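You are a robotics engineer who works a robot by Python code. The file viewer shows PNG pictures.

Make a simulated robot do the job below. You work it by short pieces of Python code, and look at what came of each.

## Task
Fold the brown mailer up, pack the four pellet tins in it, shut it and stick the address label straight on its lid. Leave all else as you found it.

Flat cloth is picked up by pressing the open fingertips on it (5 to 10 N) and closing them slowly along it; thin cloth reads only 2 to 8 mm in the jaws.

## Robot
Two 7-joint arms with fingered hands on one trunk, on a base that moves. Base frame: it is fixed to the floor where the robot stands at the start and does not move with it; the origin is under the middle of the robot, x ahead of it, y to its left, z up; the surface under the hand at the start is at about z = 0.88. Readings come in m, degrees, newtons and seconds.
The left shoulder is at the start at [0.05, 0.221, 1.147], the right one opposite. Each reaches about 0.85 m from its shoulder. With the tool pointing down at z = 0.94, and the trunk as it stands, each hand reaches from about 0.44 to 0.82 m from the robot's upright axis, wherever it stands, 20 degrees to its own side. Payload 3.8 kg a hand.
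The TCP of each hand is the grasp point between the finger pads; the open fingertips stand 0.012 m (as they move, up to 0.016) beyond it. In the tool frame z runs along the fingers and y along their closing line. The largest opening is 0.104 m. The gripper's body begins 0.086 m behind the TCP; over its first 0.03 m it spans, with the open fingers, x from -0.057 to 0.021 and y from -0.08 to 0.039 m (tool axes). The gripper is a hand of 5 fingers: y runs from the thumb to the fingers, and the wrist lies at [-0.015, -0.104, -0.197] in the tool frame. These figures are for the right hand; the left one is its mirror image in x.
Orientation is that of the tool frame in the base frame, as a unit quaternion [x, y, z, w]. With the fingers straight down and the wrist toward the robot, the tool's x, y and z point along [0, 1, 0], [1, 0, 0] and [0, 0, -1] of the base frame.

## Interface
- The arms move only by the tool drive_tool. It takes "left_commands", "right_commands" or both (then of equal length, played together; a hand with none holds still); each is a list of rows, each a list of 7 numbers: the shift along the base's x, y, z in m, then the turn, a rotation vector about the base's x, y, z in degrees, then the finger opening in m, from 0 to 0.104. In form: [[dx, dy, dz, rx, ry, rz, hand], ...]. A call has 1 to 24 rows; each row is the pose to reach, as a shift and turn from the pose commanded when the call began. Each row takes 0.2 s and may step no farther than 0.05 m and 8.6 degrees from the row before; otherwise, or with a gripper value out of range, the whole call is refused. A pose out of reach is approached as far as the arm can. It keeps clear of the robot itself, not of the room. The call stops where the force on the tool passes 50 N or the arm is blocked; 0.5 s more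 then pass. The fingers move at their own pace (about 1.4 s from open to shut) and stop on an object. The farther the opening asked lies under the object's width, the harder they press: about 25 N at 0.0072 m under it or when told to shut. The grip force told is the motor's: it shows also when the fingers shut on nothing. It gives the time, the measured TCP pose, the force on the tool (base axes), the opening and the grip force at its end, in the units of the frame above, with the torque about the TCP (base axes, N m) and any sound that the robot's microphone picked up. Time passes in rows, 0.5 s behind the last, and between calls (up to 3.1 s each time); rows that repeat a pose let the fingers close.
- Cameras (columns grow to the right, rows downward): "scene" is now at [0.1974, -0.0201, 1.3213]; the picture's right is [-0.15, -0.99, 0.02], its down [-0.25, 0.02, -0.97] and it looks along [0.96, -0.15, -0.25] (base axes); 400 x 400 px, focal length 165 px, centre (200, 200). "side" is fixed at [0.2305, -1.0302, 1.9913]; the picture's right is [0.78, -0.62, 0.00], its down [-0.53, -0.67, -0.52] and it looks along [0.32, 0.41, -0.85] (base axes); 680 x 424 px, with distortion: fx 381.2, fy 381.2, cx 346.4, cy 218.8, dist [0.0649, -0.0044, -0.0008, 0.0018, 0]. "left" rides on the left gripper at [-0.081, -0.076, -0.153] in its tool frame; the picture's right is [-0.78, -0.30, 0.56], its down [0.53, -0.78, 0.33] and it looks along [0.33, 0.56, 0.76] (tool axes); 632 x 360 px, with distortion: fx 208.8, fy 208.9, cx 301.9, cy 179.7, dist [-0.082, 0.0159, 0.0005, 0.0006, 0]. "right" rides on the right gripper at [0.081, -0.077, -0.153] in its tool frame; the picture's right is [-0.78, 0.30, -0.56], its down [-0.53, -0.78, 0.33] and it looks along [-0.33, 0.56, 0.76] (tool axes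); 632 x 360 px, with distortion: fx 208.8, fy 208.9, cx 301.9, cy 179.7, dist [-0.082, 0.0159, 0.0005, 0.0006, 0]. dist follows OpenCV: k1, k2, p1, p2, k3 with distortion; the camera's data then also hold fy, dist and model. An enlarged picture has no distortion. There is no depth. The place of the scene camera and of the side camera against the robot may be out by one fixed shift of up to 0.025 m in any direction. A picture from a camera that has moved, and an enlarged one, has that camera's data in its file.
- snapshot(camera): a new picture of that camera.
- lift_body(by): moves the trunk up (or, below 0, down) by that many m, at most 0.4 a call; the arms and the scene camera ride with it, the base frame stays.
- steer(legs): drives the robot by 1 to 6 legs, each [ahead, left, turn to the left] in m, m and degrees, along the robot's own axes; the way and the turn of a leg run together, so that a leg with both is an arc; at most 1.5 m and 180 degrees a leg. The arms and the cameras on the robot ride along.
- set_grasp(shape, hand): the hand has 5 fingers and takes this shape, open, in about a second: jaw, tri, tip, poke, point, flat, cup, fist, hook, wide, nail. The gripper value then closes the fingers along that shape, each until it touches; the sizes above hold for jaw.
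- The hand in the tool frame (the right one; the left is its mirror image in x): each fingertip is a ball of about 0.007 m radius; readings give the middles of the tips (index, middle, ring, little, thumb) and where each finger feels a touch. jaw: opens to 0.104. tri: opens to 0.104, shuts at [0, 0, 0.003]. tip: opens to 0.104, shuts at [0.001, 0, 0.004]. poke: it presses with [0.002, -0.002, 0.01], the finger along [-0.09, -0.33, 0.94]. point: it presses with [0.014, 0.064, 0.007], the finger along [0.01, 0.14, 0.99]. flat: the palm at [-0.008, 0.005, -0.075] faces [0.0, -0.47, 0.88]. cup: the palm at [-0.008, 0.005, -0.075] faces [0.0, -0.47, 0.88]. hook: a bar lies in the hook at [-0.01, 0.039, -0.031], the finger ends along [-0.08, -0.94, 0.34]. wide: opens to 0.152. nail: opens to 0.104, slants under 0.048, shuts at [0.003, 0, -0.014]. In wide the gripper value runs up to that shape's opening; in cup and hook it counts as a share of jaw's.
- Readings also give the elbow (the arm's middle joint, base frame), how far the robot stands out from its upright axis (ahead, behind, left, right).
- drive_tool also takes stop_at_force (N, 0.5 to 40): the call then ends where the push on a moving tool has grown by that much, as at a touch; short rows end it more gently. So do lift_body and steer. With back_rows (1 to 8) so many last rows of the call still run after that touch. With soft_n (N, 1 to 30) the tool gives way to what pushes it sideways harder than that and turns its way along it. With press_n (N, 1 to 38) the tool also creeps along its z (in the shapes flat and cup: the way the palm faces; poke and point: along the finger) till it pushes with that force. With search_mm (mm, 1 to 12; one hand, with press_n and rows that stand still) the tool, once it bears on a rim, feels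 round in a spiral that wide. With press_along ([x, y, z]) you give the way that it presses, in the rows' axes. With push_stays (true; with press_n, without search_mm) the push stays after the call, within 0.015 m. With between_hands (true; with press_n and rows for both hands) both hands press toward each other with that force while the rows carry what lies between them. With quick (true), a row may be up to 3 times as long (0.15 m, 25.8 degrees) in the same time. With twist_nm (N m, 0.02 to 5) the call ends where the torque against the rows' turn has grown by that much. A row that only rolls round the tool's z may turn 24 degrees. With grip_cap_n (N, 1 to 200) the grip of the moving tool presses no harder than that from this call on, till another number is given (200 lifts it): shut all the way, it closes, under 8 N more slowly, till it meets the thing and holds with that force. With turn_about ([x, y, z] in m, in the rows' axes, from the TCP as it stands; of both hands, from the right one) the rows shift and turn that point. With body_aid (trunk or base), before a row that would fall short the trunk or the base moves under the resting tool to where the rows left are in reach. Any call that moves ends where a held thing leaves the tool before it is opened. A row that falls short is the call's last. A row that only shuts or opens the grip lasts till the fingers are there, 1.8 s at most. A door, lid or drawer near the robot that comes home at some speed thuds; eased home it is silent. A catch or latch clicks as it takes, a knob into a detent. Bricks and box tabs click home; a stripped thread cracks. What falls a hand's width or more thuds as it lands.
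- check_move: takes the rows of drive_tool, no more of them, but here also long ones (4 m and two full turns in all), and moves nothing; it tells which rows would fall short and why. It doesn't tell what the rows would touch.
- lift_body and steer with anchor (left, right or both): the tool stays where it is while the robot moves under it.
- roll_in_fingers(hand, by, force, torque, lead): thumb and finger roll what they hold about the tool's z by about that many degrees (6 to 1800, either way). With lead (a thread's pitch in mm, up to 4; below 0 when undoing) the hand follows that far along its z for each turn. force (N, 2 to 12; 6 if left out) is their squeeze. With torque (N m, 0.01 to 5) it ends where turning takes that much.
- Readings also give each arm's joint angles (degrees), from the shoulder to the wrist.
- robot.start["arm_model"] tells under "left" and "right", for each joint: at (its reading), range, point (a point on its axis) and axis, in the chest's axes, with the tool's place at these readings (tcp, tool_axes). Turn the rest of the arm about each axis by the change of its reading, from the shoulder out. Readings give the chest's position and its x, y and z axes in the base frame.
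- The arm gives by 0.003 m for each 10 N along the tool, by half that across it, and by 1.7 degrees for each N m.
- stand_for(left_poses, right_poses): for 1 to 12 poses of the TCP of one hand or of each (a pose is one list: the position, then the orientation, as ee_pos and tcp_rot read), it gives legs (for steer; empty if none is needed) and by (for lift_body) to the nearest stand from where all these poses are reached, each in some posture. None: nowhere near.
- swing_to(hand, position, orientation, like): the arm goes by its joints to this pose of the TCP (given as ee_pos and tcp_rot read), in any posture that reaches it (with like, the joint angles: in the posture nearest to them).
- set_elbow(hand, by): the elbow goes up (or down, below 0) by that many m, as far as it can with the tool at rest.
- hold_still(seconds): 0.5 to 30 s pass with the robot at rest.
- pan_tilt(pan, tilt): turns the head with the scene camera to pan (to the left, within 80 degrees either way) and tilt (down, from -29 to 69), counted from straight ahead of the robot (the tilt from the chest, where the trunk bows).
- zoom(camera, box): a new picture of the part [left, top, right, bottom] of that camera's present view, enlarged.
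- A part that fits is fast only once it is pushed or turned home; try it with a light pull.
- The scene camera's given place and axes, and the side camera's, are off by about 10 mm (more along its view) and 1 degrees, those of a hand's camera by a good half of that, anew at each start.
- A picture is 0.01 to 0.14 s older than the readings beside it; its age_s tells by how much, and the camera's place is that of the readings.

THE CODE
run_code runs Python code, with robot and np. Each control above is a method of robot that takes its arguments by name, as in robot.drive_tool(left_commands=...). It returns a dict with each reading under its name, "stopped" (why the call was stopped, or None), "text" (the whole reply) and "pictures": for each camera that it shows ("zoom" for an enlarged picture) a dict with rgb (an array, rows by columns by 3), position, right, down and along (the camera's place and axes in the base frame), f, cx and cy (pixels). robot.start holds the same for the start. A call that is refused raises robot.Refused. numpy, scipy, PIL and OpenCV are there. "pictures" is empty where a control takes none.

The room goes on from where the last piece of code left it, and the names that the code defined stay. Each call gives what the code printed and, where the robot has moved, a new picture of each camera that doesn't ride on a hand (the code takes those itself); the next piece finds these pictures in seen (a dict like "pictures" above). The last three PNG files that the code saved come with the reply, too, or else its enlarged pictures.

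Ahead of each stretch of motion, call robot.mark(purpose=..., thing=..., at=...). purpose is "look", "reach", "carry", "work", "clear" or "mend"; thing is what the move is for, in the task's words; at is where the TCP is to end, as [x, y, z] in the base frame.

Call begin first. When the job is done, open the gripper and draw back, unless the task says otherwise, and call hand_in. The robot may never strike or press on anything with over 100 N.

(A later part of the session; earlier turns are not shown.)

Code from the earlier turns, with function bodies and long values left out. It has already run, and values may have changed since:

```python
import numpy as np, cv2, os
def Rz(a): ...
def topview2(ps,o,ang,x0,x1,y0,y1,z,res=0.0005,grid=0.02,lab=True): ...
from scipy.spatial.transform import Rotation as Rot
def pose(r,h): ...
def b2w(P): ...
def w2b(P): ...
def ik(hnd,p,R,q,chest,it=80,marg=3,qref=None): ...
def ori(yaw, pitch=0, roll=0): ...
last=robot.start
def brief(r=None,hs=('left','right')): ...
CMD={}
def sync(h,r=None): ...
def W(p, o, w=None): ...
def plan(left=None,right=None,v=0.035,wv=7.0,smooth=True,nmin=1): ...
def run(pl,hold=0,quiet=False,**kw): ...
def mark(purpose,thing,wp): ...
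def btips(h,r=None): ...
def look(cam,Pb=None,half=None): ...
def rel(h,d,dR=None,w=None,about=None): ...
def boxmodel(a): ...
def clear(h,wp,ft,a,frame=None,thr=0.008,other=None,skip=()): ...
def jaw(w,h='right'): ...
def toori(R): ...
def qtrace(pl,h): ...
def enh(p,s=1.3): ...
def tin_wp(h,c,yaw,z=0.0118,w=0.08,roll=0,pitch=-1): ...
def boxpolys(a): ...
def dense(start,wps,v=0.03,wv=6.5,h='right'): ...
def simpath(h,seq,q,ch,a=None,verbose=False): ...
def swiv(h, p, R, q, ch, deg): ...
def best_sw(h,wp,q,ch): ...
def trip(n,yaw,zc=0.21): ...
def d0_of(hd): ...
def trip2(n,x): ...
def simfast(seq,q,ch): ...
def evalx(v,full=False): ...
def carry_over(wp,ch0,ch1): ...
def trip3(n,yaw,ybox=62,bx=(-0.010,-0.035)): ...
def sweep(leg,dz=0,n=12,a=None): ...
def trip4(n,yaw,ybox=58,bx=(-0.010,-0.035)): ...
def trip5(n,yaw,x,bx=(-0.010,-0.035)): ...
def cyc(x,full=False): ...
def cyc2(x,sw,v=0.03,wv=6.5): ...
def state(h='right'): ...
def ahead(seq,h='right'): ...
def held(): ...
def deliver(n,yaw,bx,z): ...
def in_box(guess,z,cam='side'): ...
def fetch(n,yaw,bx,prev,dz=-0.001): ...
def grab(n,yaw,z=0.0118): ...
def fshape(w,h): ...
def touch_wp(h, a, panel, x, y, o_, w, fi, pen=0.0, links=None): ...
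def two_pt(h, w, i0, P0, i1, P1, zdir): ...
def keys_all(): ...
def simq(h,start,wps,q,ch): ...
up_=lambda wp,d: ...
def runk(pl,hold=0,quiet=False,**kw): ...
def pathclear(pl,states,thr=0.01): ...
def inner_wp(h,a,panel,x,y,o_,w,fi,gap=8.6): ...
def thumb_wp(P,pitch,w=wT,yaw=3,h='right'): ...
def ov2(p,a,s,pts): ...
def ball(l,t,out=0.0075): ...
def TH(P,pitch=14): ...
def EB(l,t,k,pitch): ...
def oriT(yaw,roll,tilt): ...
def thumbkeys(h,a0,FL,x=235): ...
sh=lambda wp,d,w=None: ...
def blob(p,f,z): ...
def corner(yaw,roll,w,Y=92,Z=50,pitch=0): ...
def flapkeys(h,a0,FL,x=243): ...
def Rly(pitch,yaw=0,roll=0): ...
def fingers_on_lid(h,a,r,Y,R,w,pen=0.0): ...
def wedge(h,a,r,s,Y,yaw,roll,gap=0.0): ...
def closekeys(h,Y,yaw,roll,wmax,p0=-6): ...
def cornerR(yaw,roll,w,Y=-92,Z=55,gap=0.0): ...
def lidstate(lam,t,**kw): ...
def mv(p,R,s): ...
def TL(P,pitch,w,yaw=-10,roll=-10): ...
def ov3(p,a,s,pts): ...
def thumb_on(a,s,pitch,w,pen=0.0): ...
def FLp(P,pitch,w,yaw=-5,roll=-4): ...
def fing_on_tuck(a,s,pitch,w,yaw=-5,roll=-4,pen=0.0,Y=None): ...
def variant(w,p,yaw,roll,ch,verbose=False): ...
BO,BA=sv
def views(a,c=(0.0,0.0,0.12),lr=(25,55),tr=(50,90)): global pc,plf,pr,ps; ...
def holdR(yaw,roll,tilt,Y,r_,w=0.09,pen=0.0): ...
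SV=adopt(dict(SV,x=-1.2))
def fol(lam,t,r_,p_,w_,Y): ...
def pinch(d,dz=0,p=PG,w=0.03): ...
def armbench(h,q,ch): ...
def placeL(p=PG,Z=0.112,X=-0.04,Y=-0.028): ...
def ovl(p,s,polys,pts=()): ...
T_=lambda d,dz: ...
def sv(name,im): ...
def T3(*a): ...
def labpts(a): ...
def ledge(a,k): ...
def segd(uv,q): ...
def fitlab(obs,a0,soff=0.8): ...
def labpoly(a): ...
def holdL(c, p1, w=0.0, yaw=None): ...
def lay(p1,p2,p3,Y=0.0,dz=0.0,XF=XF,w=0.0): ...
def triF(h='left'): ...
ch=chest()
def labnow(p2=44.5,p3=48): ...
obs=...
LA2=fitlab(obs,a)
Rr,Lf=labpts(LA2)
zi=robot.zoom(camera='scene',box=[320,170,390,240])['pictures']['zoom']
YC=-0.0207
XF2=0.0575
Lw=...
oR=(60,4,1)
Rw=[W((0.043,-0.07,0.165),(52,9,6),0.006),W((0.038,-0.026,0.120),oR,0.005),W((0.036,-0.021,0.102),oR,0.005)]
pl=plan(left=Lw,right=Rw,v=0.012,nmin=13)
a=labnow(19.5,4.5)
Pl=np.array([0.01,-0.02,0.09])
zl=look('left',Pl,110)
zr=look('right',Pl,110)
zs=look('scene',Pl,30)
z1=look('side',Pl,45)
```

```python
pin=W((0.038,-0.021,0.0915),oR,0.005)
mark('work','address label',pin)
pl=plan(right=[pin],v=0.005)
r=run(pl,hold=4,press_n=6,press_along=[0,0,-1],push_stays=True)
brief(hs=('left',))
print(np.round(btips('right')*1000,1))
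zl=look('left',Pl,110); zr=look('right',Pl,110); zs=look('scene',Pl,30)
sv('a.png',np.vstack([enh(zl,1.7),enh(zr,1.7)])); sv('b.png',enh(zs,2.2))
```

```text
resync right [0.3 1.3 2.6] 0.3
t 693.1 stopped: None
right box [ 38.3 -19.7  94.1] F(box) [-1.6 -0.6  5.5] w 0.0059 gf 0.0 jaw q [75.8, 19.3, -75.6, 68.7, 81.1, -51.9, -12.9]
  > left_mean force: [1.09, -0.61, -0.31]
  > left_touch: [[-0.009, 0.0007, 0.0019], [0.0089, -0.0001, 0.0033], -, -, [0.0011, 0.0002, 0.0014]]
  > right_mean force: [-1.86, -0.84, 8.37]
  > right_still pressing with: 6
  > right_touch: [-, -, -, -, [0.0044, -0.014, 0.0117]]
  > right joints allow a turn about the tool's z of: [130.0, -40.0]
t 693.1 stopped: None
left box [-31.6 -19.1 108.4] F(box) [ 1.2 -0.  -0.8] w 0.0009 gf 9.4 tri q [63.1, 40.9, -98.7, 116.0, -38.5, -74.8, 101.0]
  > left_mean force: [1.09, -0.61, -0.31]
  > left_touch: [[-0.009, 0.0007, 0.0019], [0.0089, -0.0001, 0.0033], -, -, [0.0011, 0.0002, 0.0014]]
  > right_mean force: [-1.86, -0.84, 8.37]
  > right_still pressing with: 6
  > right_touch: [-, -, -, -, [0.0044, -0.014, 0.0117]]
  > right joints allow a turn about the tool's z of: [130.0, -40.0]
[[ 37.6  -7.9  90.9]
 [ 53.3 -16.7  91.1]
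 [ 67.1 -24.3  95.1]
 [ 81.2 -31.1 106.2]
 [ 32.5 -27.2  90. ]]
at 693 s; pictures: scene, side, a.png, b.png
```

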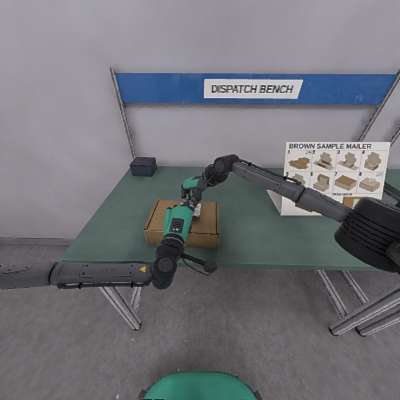

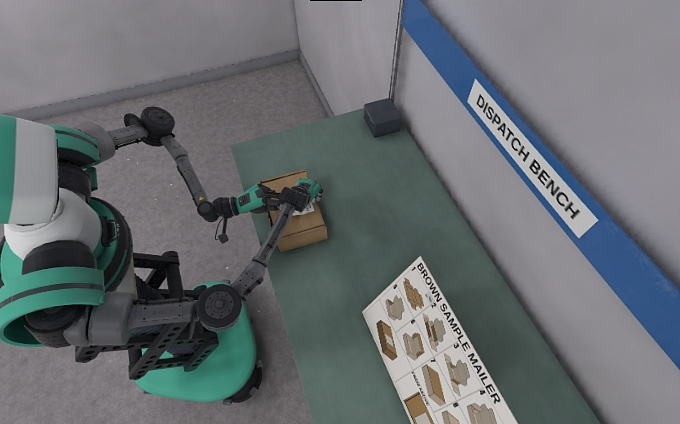

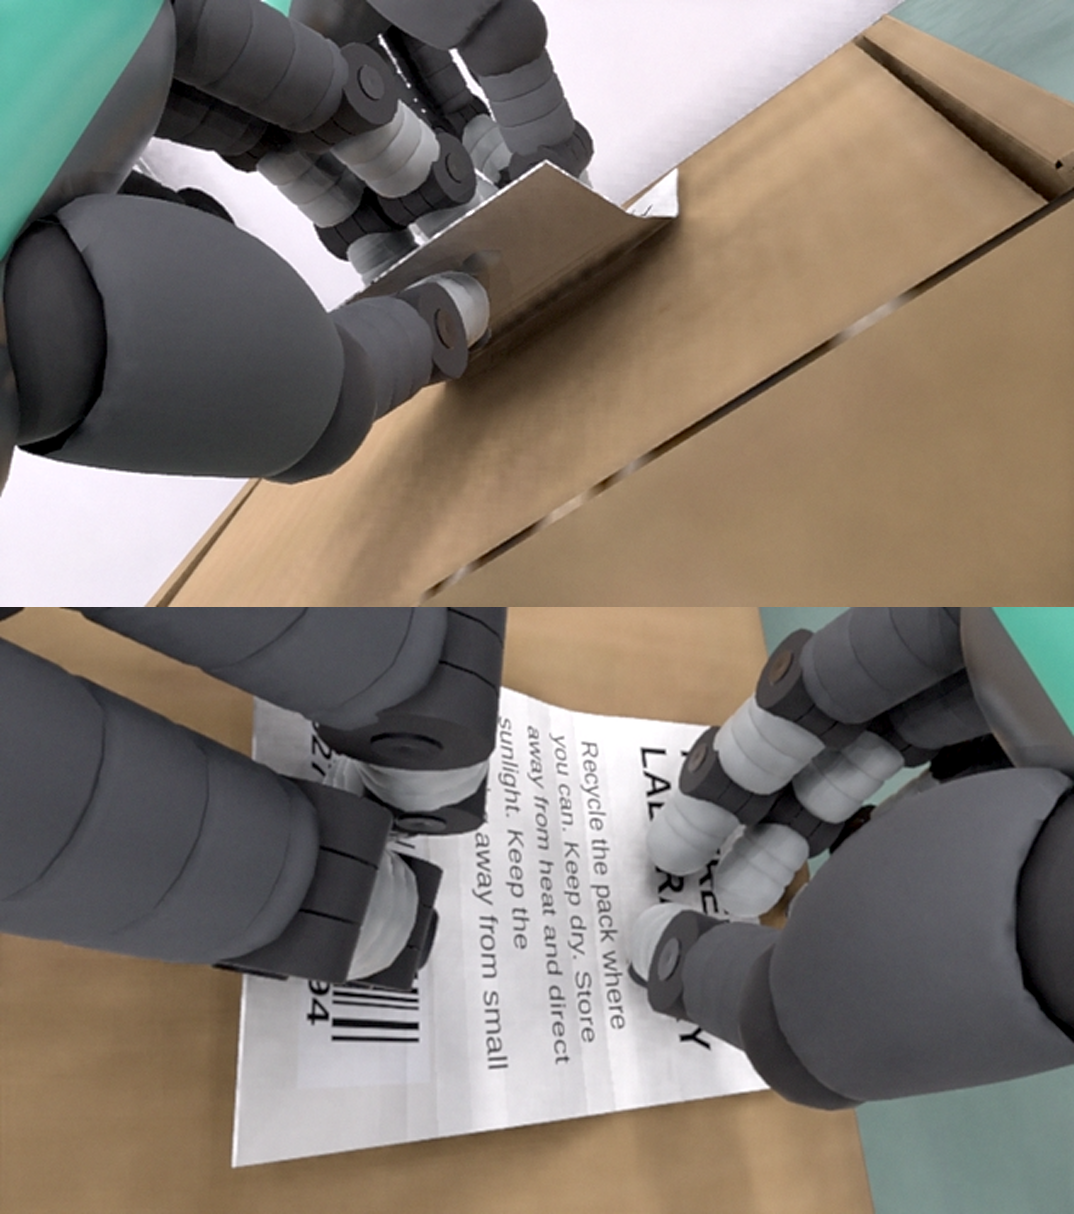

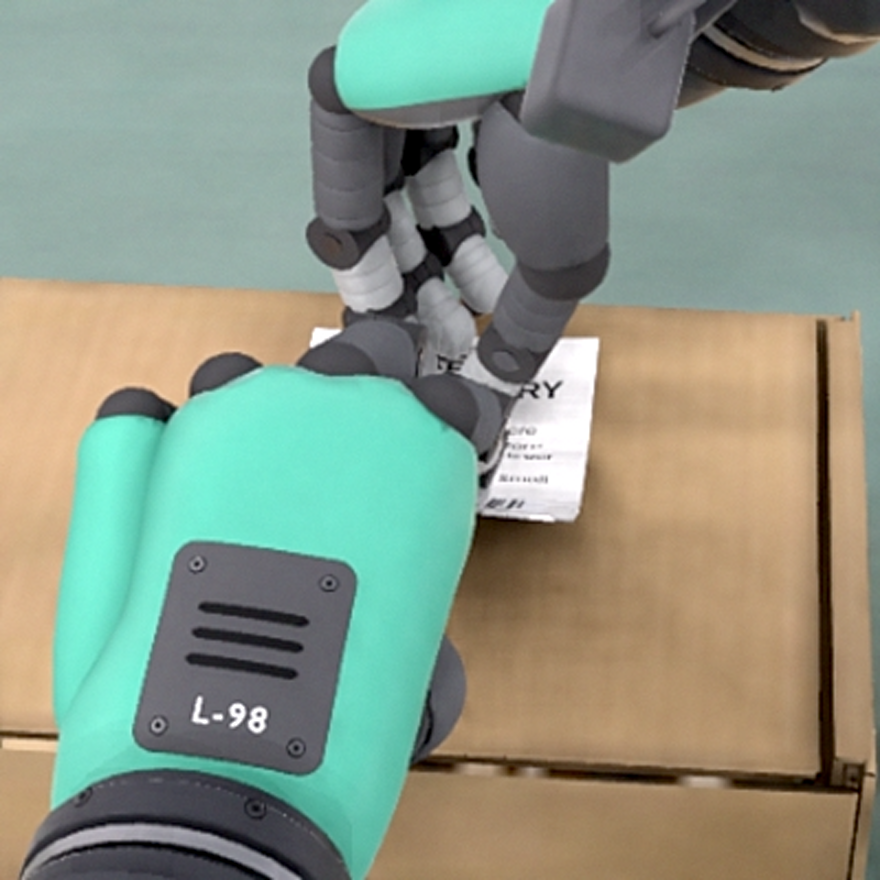

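```python
sync('left');CMD['left'][2]=0.0
w1=rel('left',(0,0,0.0015),w=0.013);w2=rel('left',(-0.012,0,0.007),w=0.014);w3=rel('left',(-0.038,0,0.014),w=0.014)
seq=[w1,w1]+dense(w1,[w2,w3],v=0.010,h='left')
for wp in seq: print(np.round(w2b(wp[0])*1000),clear('left',wp,triF()+np.array([[0,.006,0]]*2+[[0,0,0]]*2+[[0,-.006,0]]),SV,thr=0.012))
mark('clear','address label',w3)
r=runk({'left':seq})
brief(hs=('right',))
zl=look('left',Pl,110); zr=look('right',Pl,130); zs=look('scene',Pl,30)
sv('a.png',np.vstack([enh(zl,1.7),enh(zr,1.7)])); sv('b.png',enh(zs,2.2))
```

```text
[-32. -19. 110.] {'thumb2-l': 8, 'thumb3-l': 8}
[-32. -19. 110.] {'thumb2-l': 8, 'thumb3-l': 8}
[-39. -19. 114.] {'thumb2-l': 12, 'thumb3-l': 12}
[-46. -19. 116.] {}
[-54. -19. 119.] {}
[-62. -19. 121.] {}
[-70. -19. 122.] {}
t 695.0 stopped: None
left box [-70.1 -19.7 123.3] F(box) [ 0.  -0.1  0.5] w 0.0137 gf 0.0 tri q [62.5, 43.3, -99.8, 124.3, -39.4, -80.0, 98.0]
  > left_touch: [-, -, -, -, [-0.0008, -0.0089, 0.0004]]
  > right_still pressing with: 6
  > right_touch: [-, -, -, -, [0.0017, -0.0136, 0.0129]]
  > left joints allow a turn about the tool's z of: [110.0, -130.0]
t 695.0 stopped: None
right box [ 38.5 -19.8  94.2] F(box) [-0.6 -0.3  7.2] w 0.0055 gf 0.0 jaw q [75.8, 19.4, -75.6, 68.8, 81.1, -51.9, -12.9]
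  > left_touch: [-, -, -, -, [-0.0008, -0.0089, 0.0004]]
  > right_still pressing with: 6
  > right_touch: [-, -, -, -, [0.0017, -0.0136, 0.0129]]
  > left joints allow a turn about the tool's z of: [110.0, -130.0]
at 695 s; pictures: scene, side, a.png, b.png
```

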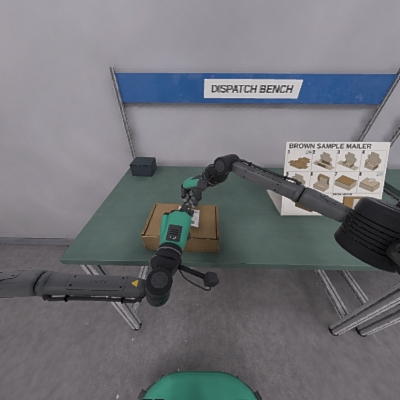

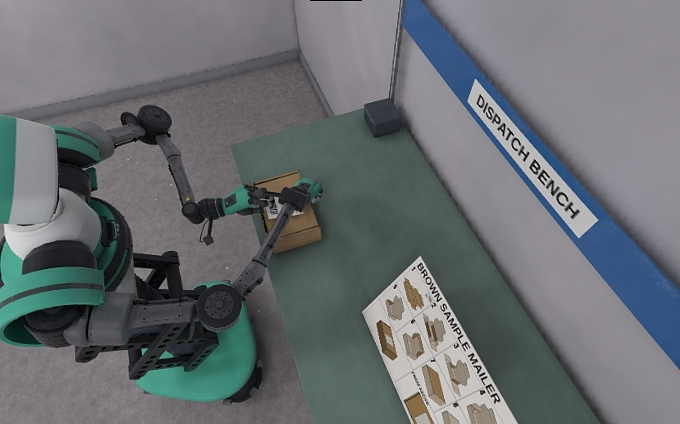

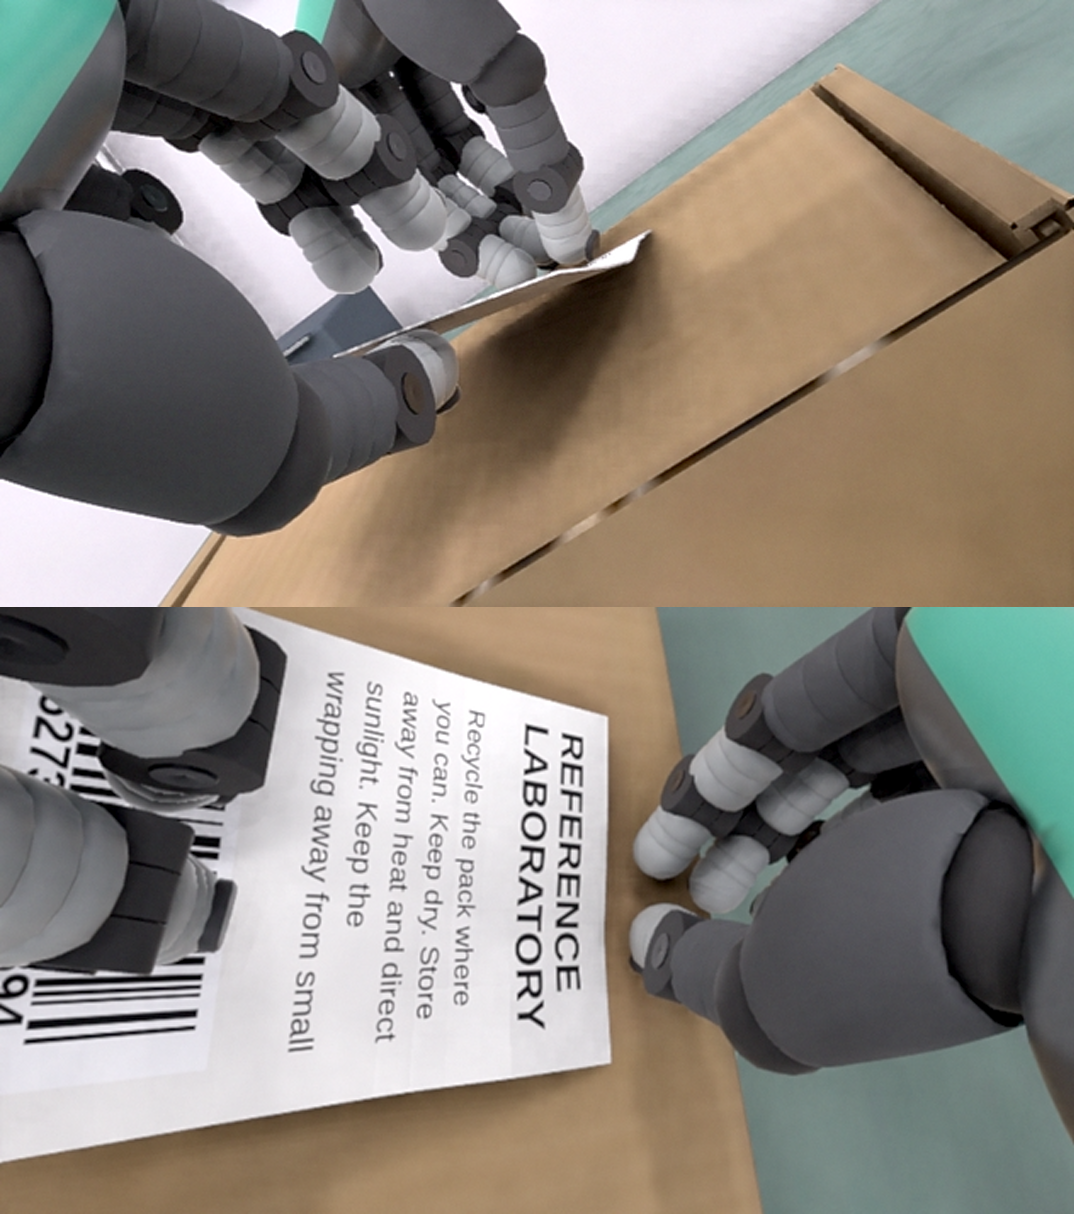

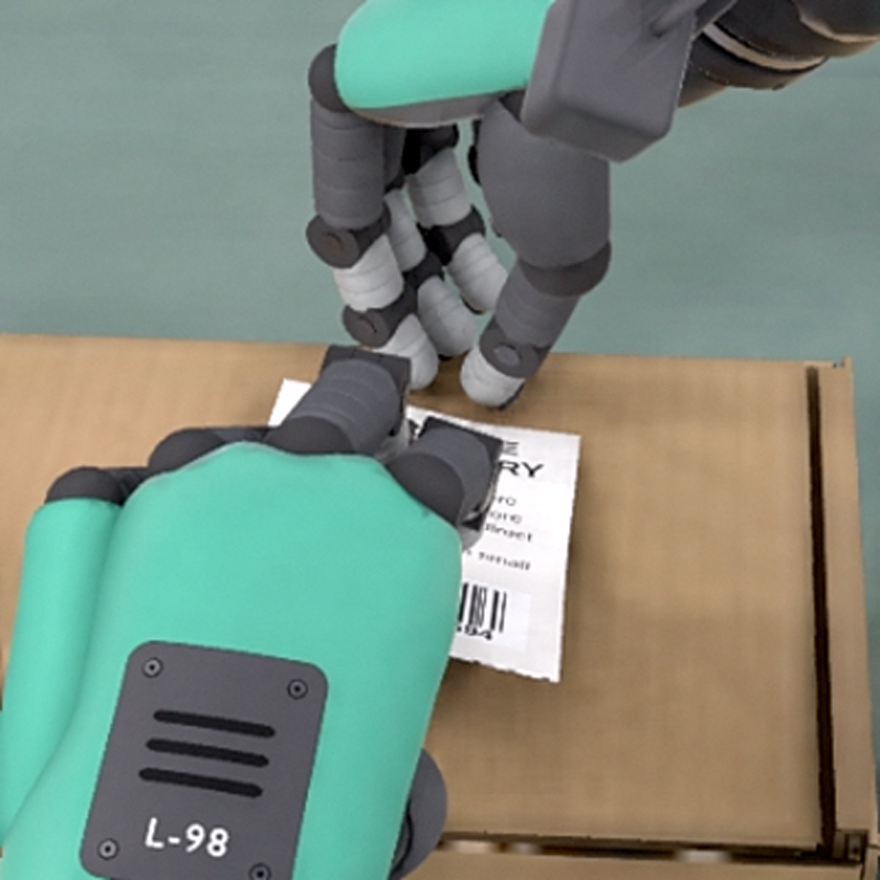

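```python
print(last['text'])
print(np.round(btips('left')*1000,1),np.round(triF()*1000,1))
zl2=look('left',np.array([-0.06,-0.03,0.112]),55); zr2=look('right'); z1=look('side',np.array([-0.03,-0.02,0.1]),45)
sv('a.png',enh(zl2,1.7)); sv('b.png',enh(zr2,1.7)); sv('c.png',enh(z1,1.6))
```

```text
t: 695.0
left_ee_pos: [0.439, -0.3499, 1.0026]
left_tcp_rot: [0.754, 0.475, 0.272, 0.363]
left_wrist_force: [0.0, -0.1, 0.5]
left_torque: [-0.01, 0.02, 0.01]
left_gripper_width: 0.0137
left_gripper_force: 0.0
left_shape: tri
left_fingertips: [[-0.0093, 0.0126, 0.0035], [0.0086, 0.013, 0.0038], [0.0244, -0.0067, -0.055], [0.0356, -0.0076, -0.0618], [0.0003, -0.0159, 0.0036]]
left_touch: [-, -, -, -, [-0.0008, -0.0089, 0.0004]]
left_joint angles: [62.5, 43.3, -99.8, 124.3, -39.4, -80.0, 98.0]
left_elbow: [0.293, 0.0672, 1.1178]
right_ee_pos: [0.5414, -0.3859, 0.9735]
right_tcp_rot: [0.418, 0.908, 0.034, 0.006]
right_wrist_force: [-0.7, -0.1, 7.2]
right_still pressing with: 6
right_torque: [-0.02, 0.07, 0.02]
right_gripper_width: 0.0055
right_gripper_force: 0.0
right_shape: jaw
right_fingertips: [[0.0064, 0.0097, 0.004], [-0.0115, 0.01, 0.0035], [-0.0272, 0.0106, -0.0008], [-0.0426, 0.0125, -0.0121], [-0.0018, -0.0102, 0.0033]]
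right_touch: [-, -, -, -, [0.0017, -0.0136, 0.0129]]
right_joint angles: [75.8, 19.4, -75.6, 68.8, 81.1, -51.9, -12.9]
right_elbow: [0.1667, -0.6194, 1.162]
left joints allow a turn about the tool's z of: [110.0, -130.0]
trunk travel left (down, up): [-0.314, 0.143]
robot x, y, heading: [-0.0425, -0.2562, -16.6]
stands out: [0.658, 0.342, 0.46, 0.366]
chest position: [-0.0496, -0.2502, 1.2413]
chest axes: [[0.9567, -0.2857, -0.055], [0.2861, 0.9582, 0.0001], [0.0527, -0.0158, 0.9985]]
head pan, tilt: [-0.1, 35.9]
[[ -60.6  -30.2  130.8]
 [ -58.8  -12.5  132.2]
 [-116.6    6.5  151.9]
 [-121.7   17.9  155.9]
 [ -76.4  -17.9  108.4]] [[ -9.3  12.6   3.5]
 [  8.6  13.    3.8]
 [ 24.4  -6.7 -55. ]
 [ 35.6  -7.6 -61.8]
 [  0.3 -15.9   3.6]]
at 695 s; pictures: a.png, b.png, c.png
```

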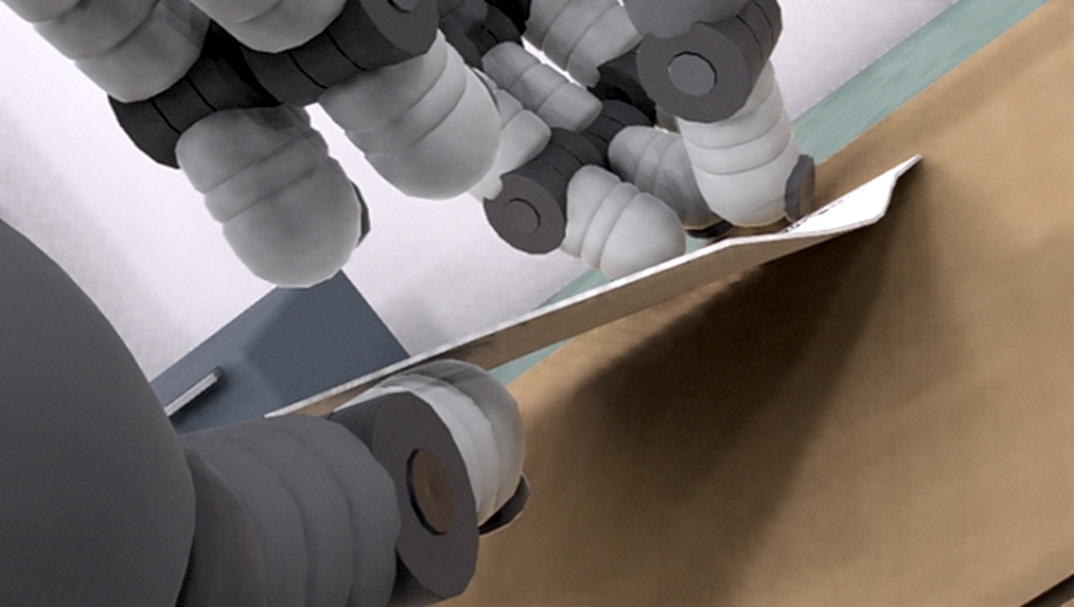

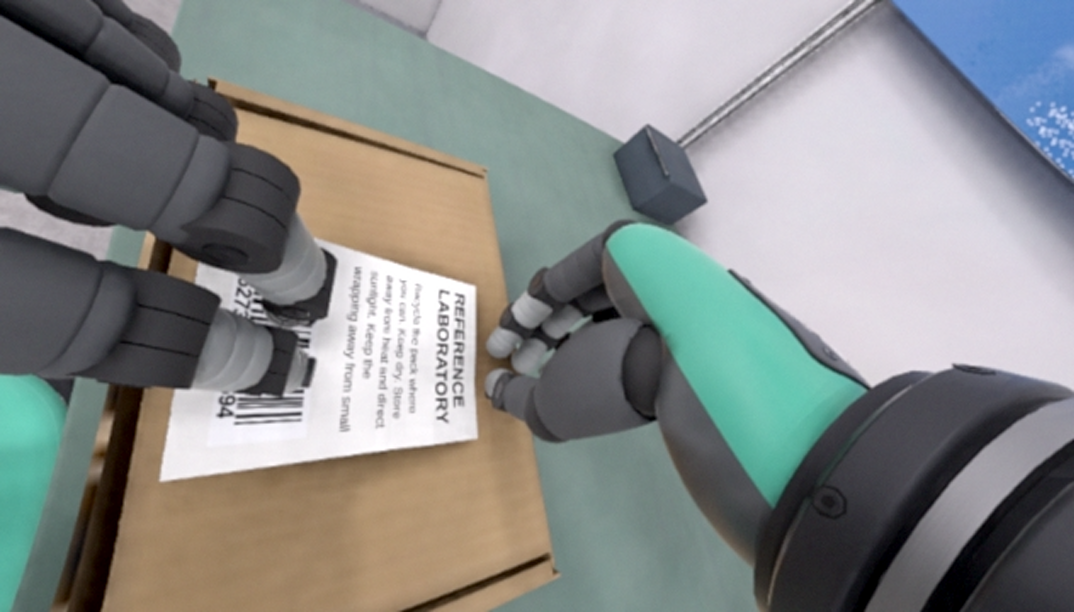

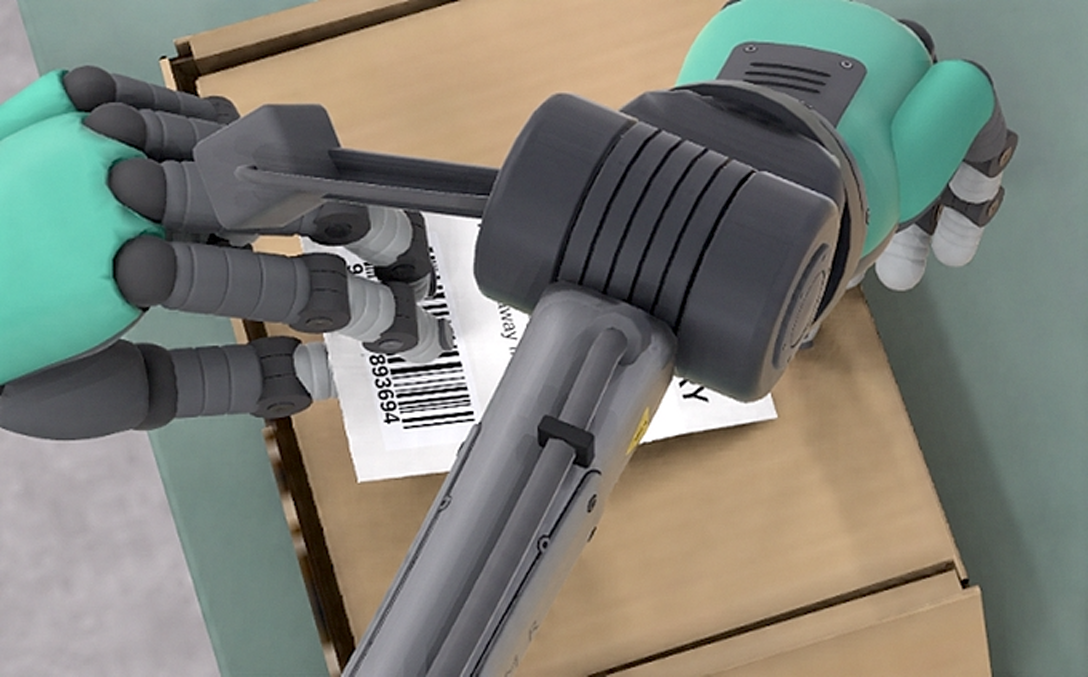

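```python
obs=[(zl2,1.7,dict(NR=(724,241),FR=(922,156),N=[(266,416),(500,326)],R=[(830,236),(882,219)])),
     (zr2,1.7,dict(NR=(160,481),FR=(477,439),FL=(476,286),L=[(320,240)],N=[(175,392),(197,270)])),
     (z1,1.6,dict(NR=(358,481),FR=(777,419),N=[(330,360),(302,240)],L=[(440,215)],R=[(450,472),(640,445)])),
     (zs,2.2,dict(FL=(284,380),FR=(581,436),NR=(559,682),N=[(450,657)]))]
LA3=fitlab(obs,[-85,-15,118,-8,0,25,20,15])
Rr,Lf=labpts(LA3);print(np.round(w2b(Rr)*1000,1),np.round(w2b(Lf)*1000,1))
zb=look('side',np.array([-0.02,0,0.08]),66); zc=look('scene',np.array([-0.02,0,0.08]),44)
tv=[topview2(p,BO,BA,-0.125,0.085,-0.135,0.135,BO[2]+0.080,res=0.0004) for p in (zb,zc,zr2,look('left'))]
sv('a.png',np.vstack([np.hstack(tv[:2]),np.hstack(tv[2:])]))
sv('b.png',np.vstack([ovl(zl2,1.7,labpoly(LA3)),ovl(zr2,1.7,labpoly(LA3))]))
```

```text
fit [-83.8 -17.5 117.8  -2.4  10.5  22.4  17.2   8.2] sd [0.49 0.55 0.57 0.13 0.35 0.66 0.88 0.82] offs {'left': [0.6, -2.0], 'right': [0.3, -1.1], 'scene': [0.3, 0.6], 'side': [-0.4, -0.2]} rms 0.45
[[-85.4 -54.6 110.9]
 [-50.3 -53.5  96.8]
 [-14.1 -52.9  85.8]
 [ 23.3 -53.5  80.5]] [[-82.2  19.6 124.7]
 [-47.2  20.7 110.5]
 [-11.   21.2  99.5]
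 [ 26.5  20.6  94.2]]
at 695 s; pictures: a.png, b.png
```

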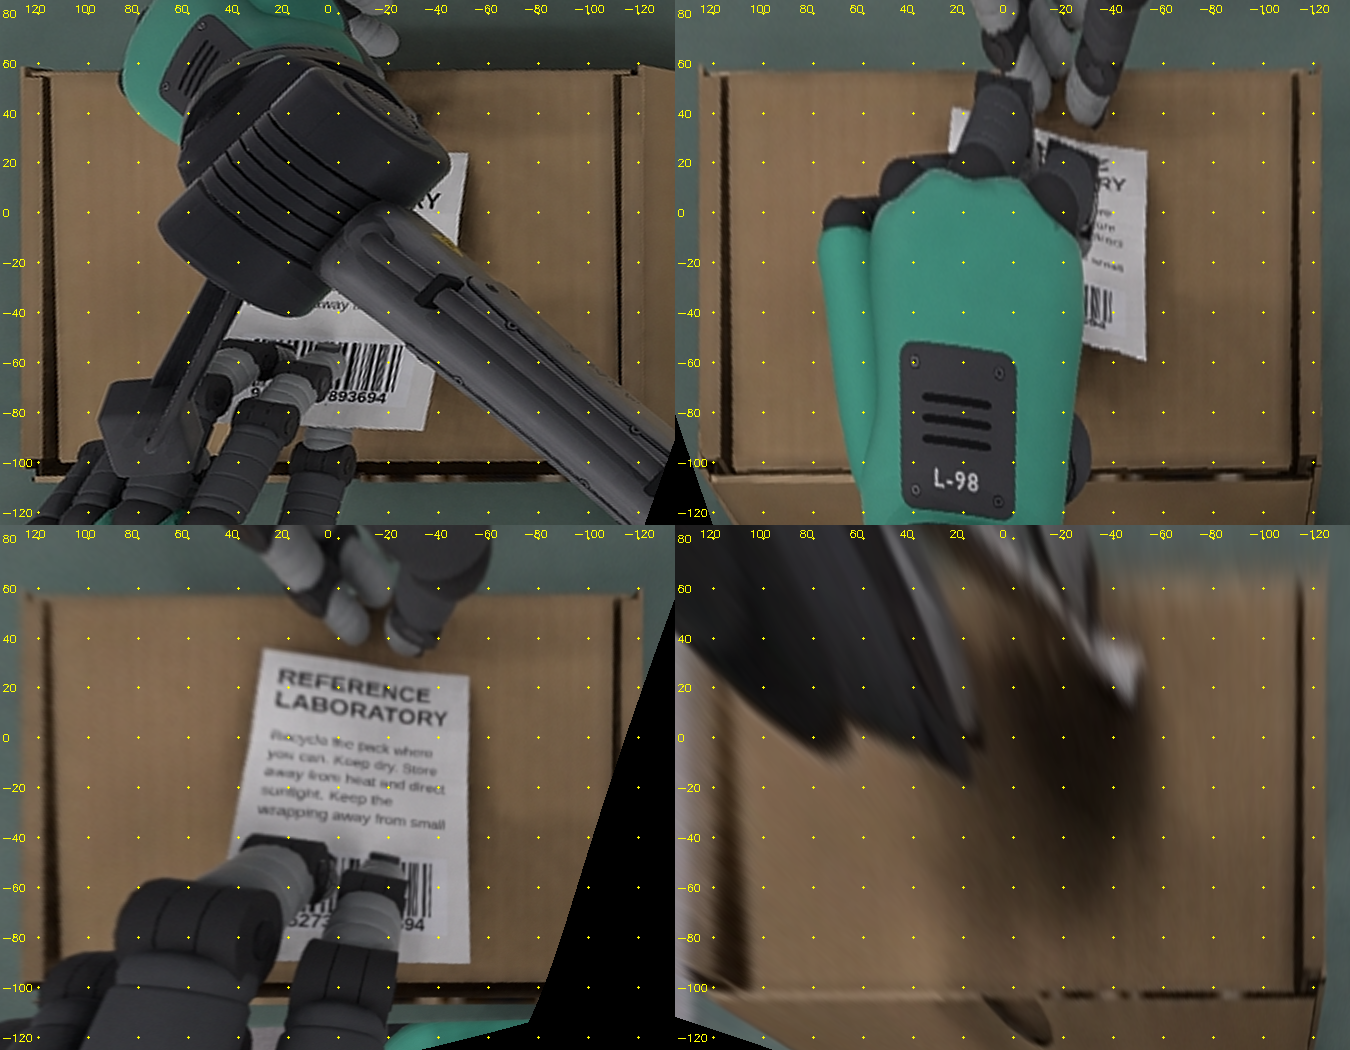

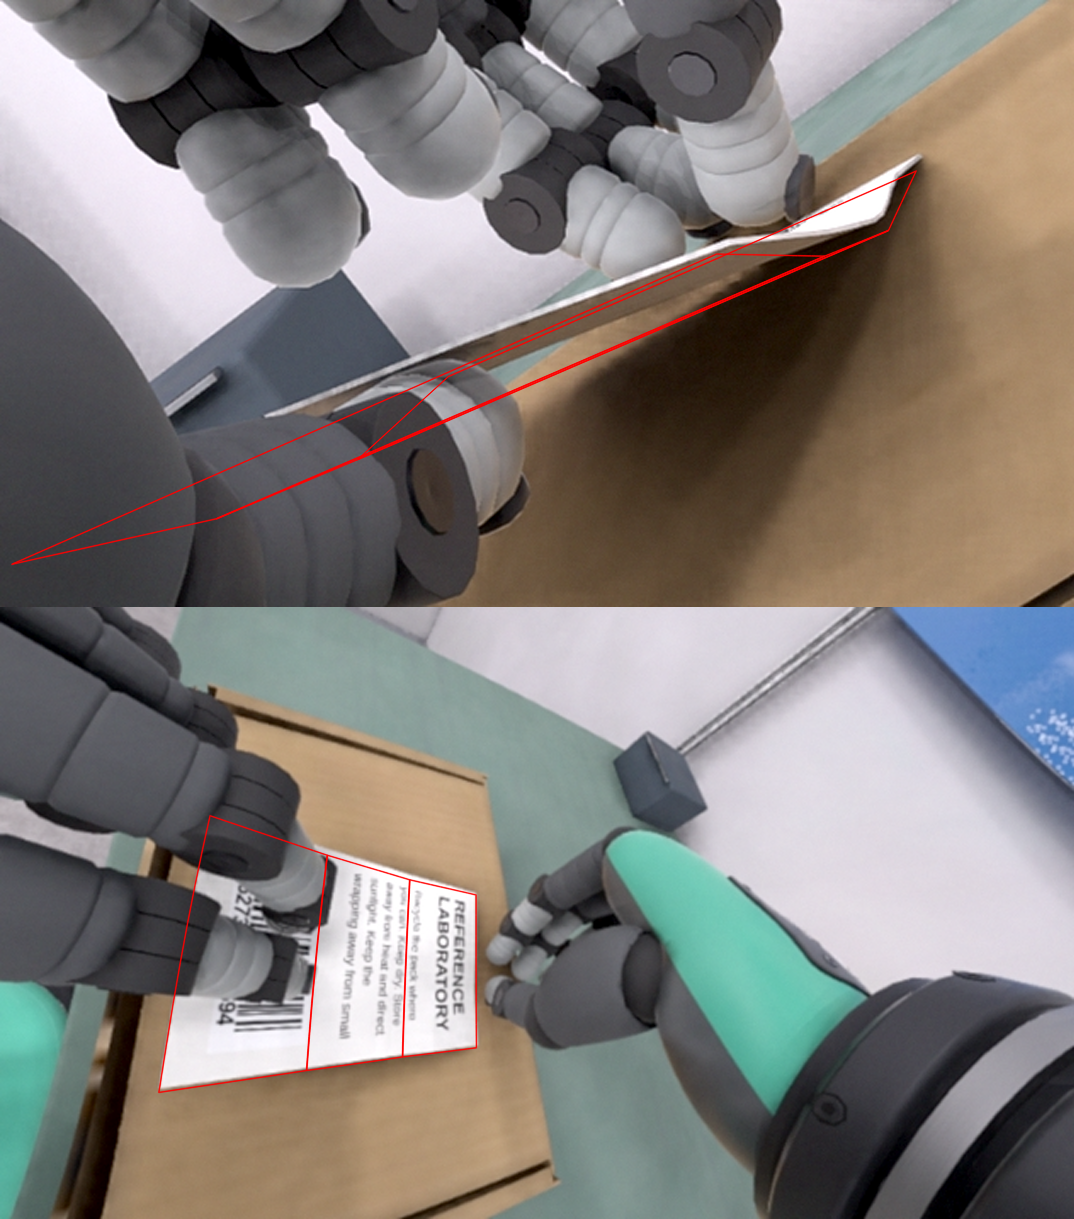

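```python
Rr3,Lf3=labpts(LA3)            # world
Q3w=Rz(BA)@Rz(LA3[3])@Rot.from_euler('x',LA3[4],degrees=True).as_matrix()@Rot.from_euler('y',LA3[5],degrees=True).as_matrix()
c3w=(Rr3[0]+Lf3[0])/2
pL,RL=pose(last,'left')
Rn_t=RL.T@Q3w; cn_t=RL.T@(c3w-pL)
BO=b2w((-0.0230,0.0012,0)); BA=BA+0.1; LY=0.0; ZL=0.081; YC=-0.020
print(np.round(labnow(17,8),1))
tgt=lay(30,15.5,3.0,YC,0,0.058,w=0.0137)
print(np.round(w2b(tgt[0])*1000,1),toori(Rz(-BA)@tgt[1]),np.round(w2b(pL)*1000,1),toori(Rz(-BA)@RL))
FT=triF()
print('thumb tip',np.round(w2b(tgt[0]+tgt[1]@FT[4])*1000,1),np.round(btips('left')[4]*1000,1))
print(clear('left',tgt,FT,SV,thr=0.025))
print(np.round(boxmodel(SV)['l']*1000,1))
for yaw in(60,75,90):
    o=(yaw,3,0);R=ori(*o);tp=np.array([0.040,-0.020,0.088])-R@np.array([0,0.105,-0.019]);wp=W(tp,o,0.005);q=np.array(last['right_joint angles']);es=[]
    for p,R_,w in dense(CMD['right'],[wp]): q,e,pts=ik('right',p,R_,q,ch,marg=1);es.append(e)
    print(o,np.round(tp*1000),max(es).round(4),np.round(q))
```

```text
[-60.8 -18.6 117.8  -2.5  10.5  22.4  17.    8. ]
[-34.6 -20.5 115.8] [-1.1 46.6 -6.9] [-47.1 -20.8 123.3] [-4.5 53.9  3.7]
thumb tip [-42.9 -21.8 101.9] [-53.5 -19.  108.4]
{'thumb2-f': 20, 'thumb3-f': 21, 'thumb2-l': 16, 'thumb3-l': 16, 'thumb2-t': 17, 'thumb3-t': 17}
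[[  81.3 -112.6   79.1]
 [ -73.8 -112.6   76.7]
 [ -73.8  112.6   76.7]
 [  81.3  112.6   79.1]]
(60, 3, 0) [ -12. -110.   64.] 0.0 [ 70.  42. -77.  96.  76. -49.  -6.]
(75, 3, 0) [  13. -120.   64.] 0.0 [ 69.  36. -72.  82.  93. -56. -37.]
(90, 3, 0) [  40. -124.   64.] 0.0 [ 71.  26. -69.  62. 102. -69. -63.]
at 695 s; pictures: none, as the robot has not moved
```

```python
sync('right');CMD['right'][2]=0.005
sync('left');CMD['left'][2]=0.014;tgt[2]=0.014
preR=W((0.013,-0.120,0.118),(75,3,0),0.005)
Rs=plan(right=[rel('right',(0.002,-0.004,0.020)),W((0.040,-0.065,0.122),(67,3,0),0.005),preR],v=0.016,nmin=9)['right']
Ls=[list(CMD['left'])]*2+plan(left=[tgt],nmin=len(Rs)-2)['left']
pl={'left':Ls,'right':Rs};print(len(Ls),len(Rs))
for i,(a_,b_) in enumerate(zip(Ls,Rs)): print(i,np.round(w2b(a_[0])*1000),np.round(w2b(b_[0])*1000),clear('left',a_,FT,SV,thr=0.012,other=('right',b_,jaw(0.006,'right'))))
mark('mend','address label',tgt)
r=runk(pl)
a=labnow(15.5,3);print(np.round(a,1))
Pl=np.array([0.0,-0.02,0.09])
zl=look('left',Pl,110); zr=look('right',Pl,130); zs=look('scene',Pl,32); z1=look('side',Pl,45)
sv('a.png',np.vstack([ovl(zl,1.7,labpoly(a)),ovl(zr,1.7,labpoly(a))])); sv('b.png',ovl(zs,2.2,labpoly(a))); sv('c.png',ovl(z1,1.6,labpoly(a)))
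```

```text
9 9
0 [-47. -21. 123.] [ 63. -23. 111.] {}
1 [-47. -21. 123.] [ 63. -29. 117.] {}
2 [-45. -21. 122.] [ 56. -41. 120.] {}
3 [-44. -21. 121.] [ 46. -55. 122.] {}
4 [-42. -21. 120.] [ 38. -69. 122.] {}
5 [-40. -21. 119.] [ 31. -81. 122.] {}
6 [-38. -21. 118.] [ 25. -94. 121.] {}
7 [-36. -21. 117.] [  19. -107.  120.] {}
8 [-35. -21. 116.] [  13. -120.  118.] {}
t 697.4 stopped: None
left box [-35.7 -19.8 114.4] F(box) [ 0.5  0.2 -0.7] w 0.0139 gf 0.1 tri q [60.7, 43.1, -93.9, 123.4, -29.5, -78.3, 103.9]
right box [  14.3 -120.5  114.2] F(box) [ 0.   0.5 -0.8] w 0.0071 gf 0.1 jaw q [72.4, 37.5, -69.7, 84.5, 94.4, -61.1, -33.8]
  > left_touch: [-, -, -, -, [-0.0018, -0.0085, 0.0009]]
  > left joints allow a turn about the tool's z of: [110.0, -110.0]
  > right joints allow a turn about the tool's z of: [200.0, -80.0]
[-50.1 -19.2 110.6  -0.2  -0.2  30.1  15.5   3. ]
at 697 s; pictures: scene, side, a.png, b.png, c.png
```

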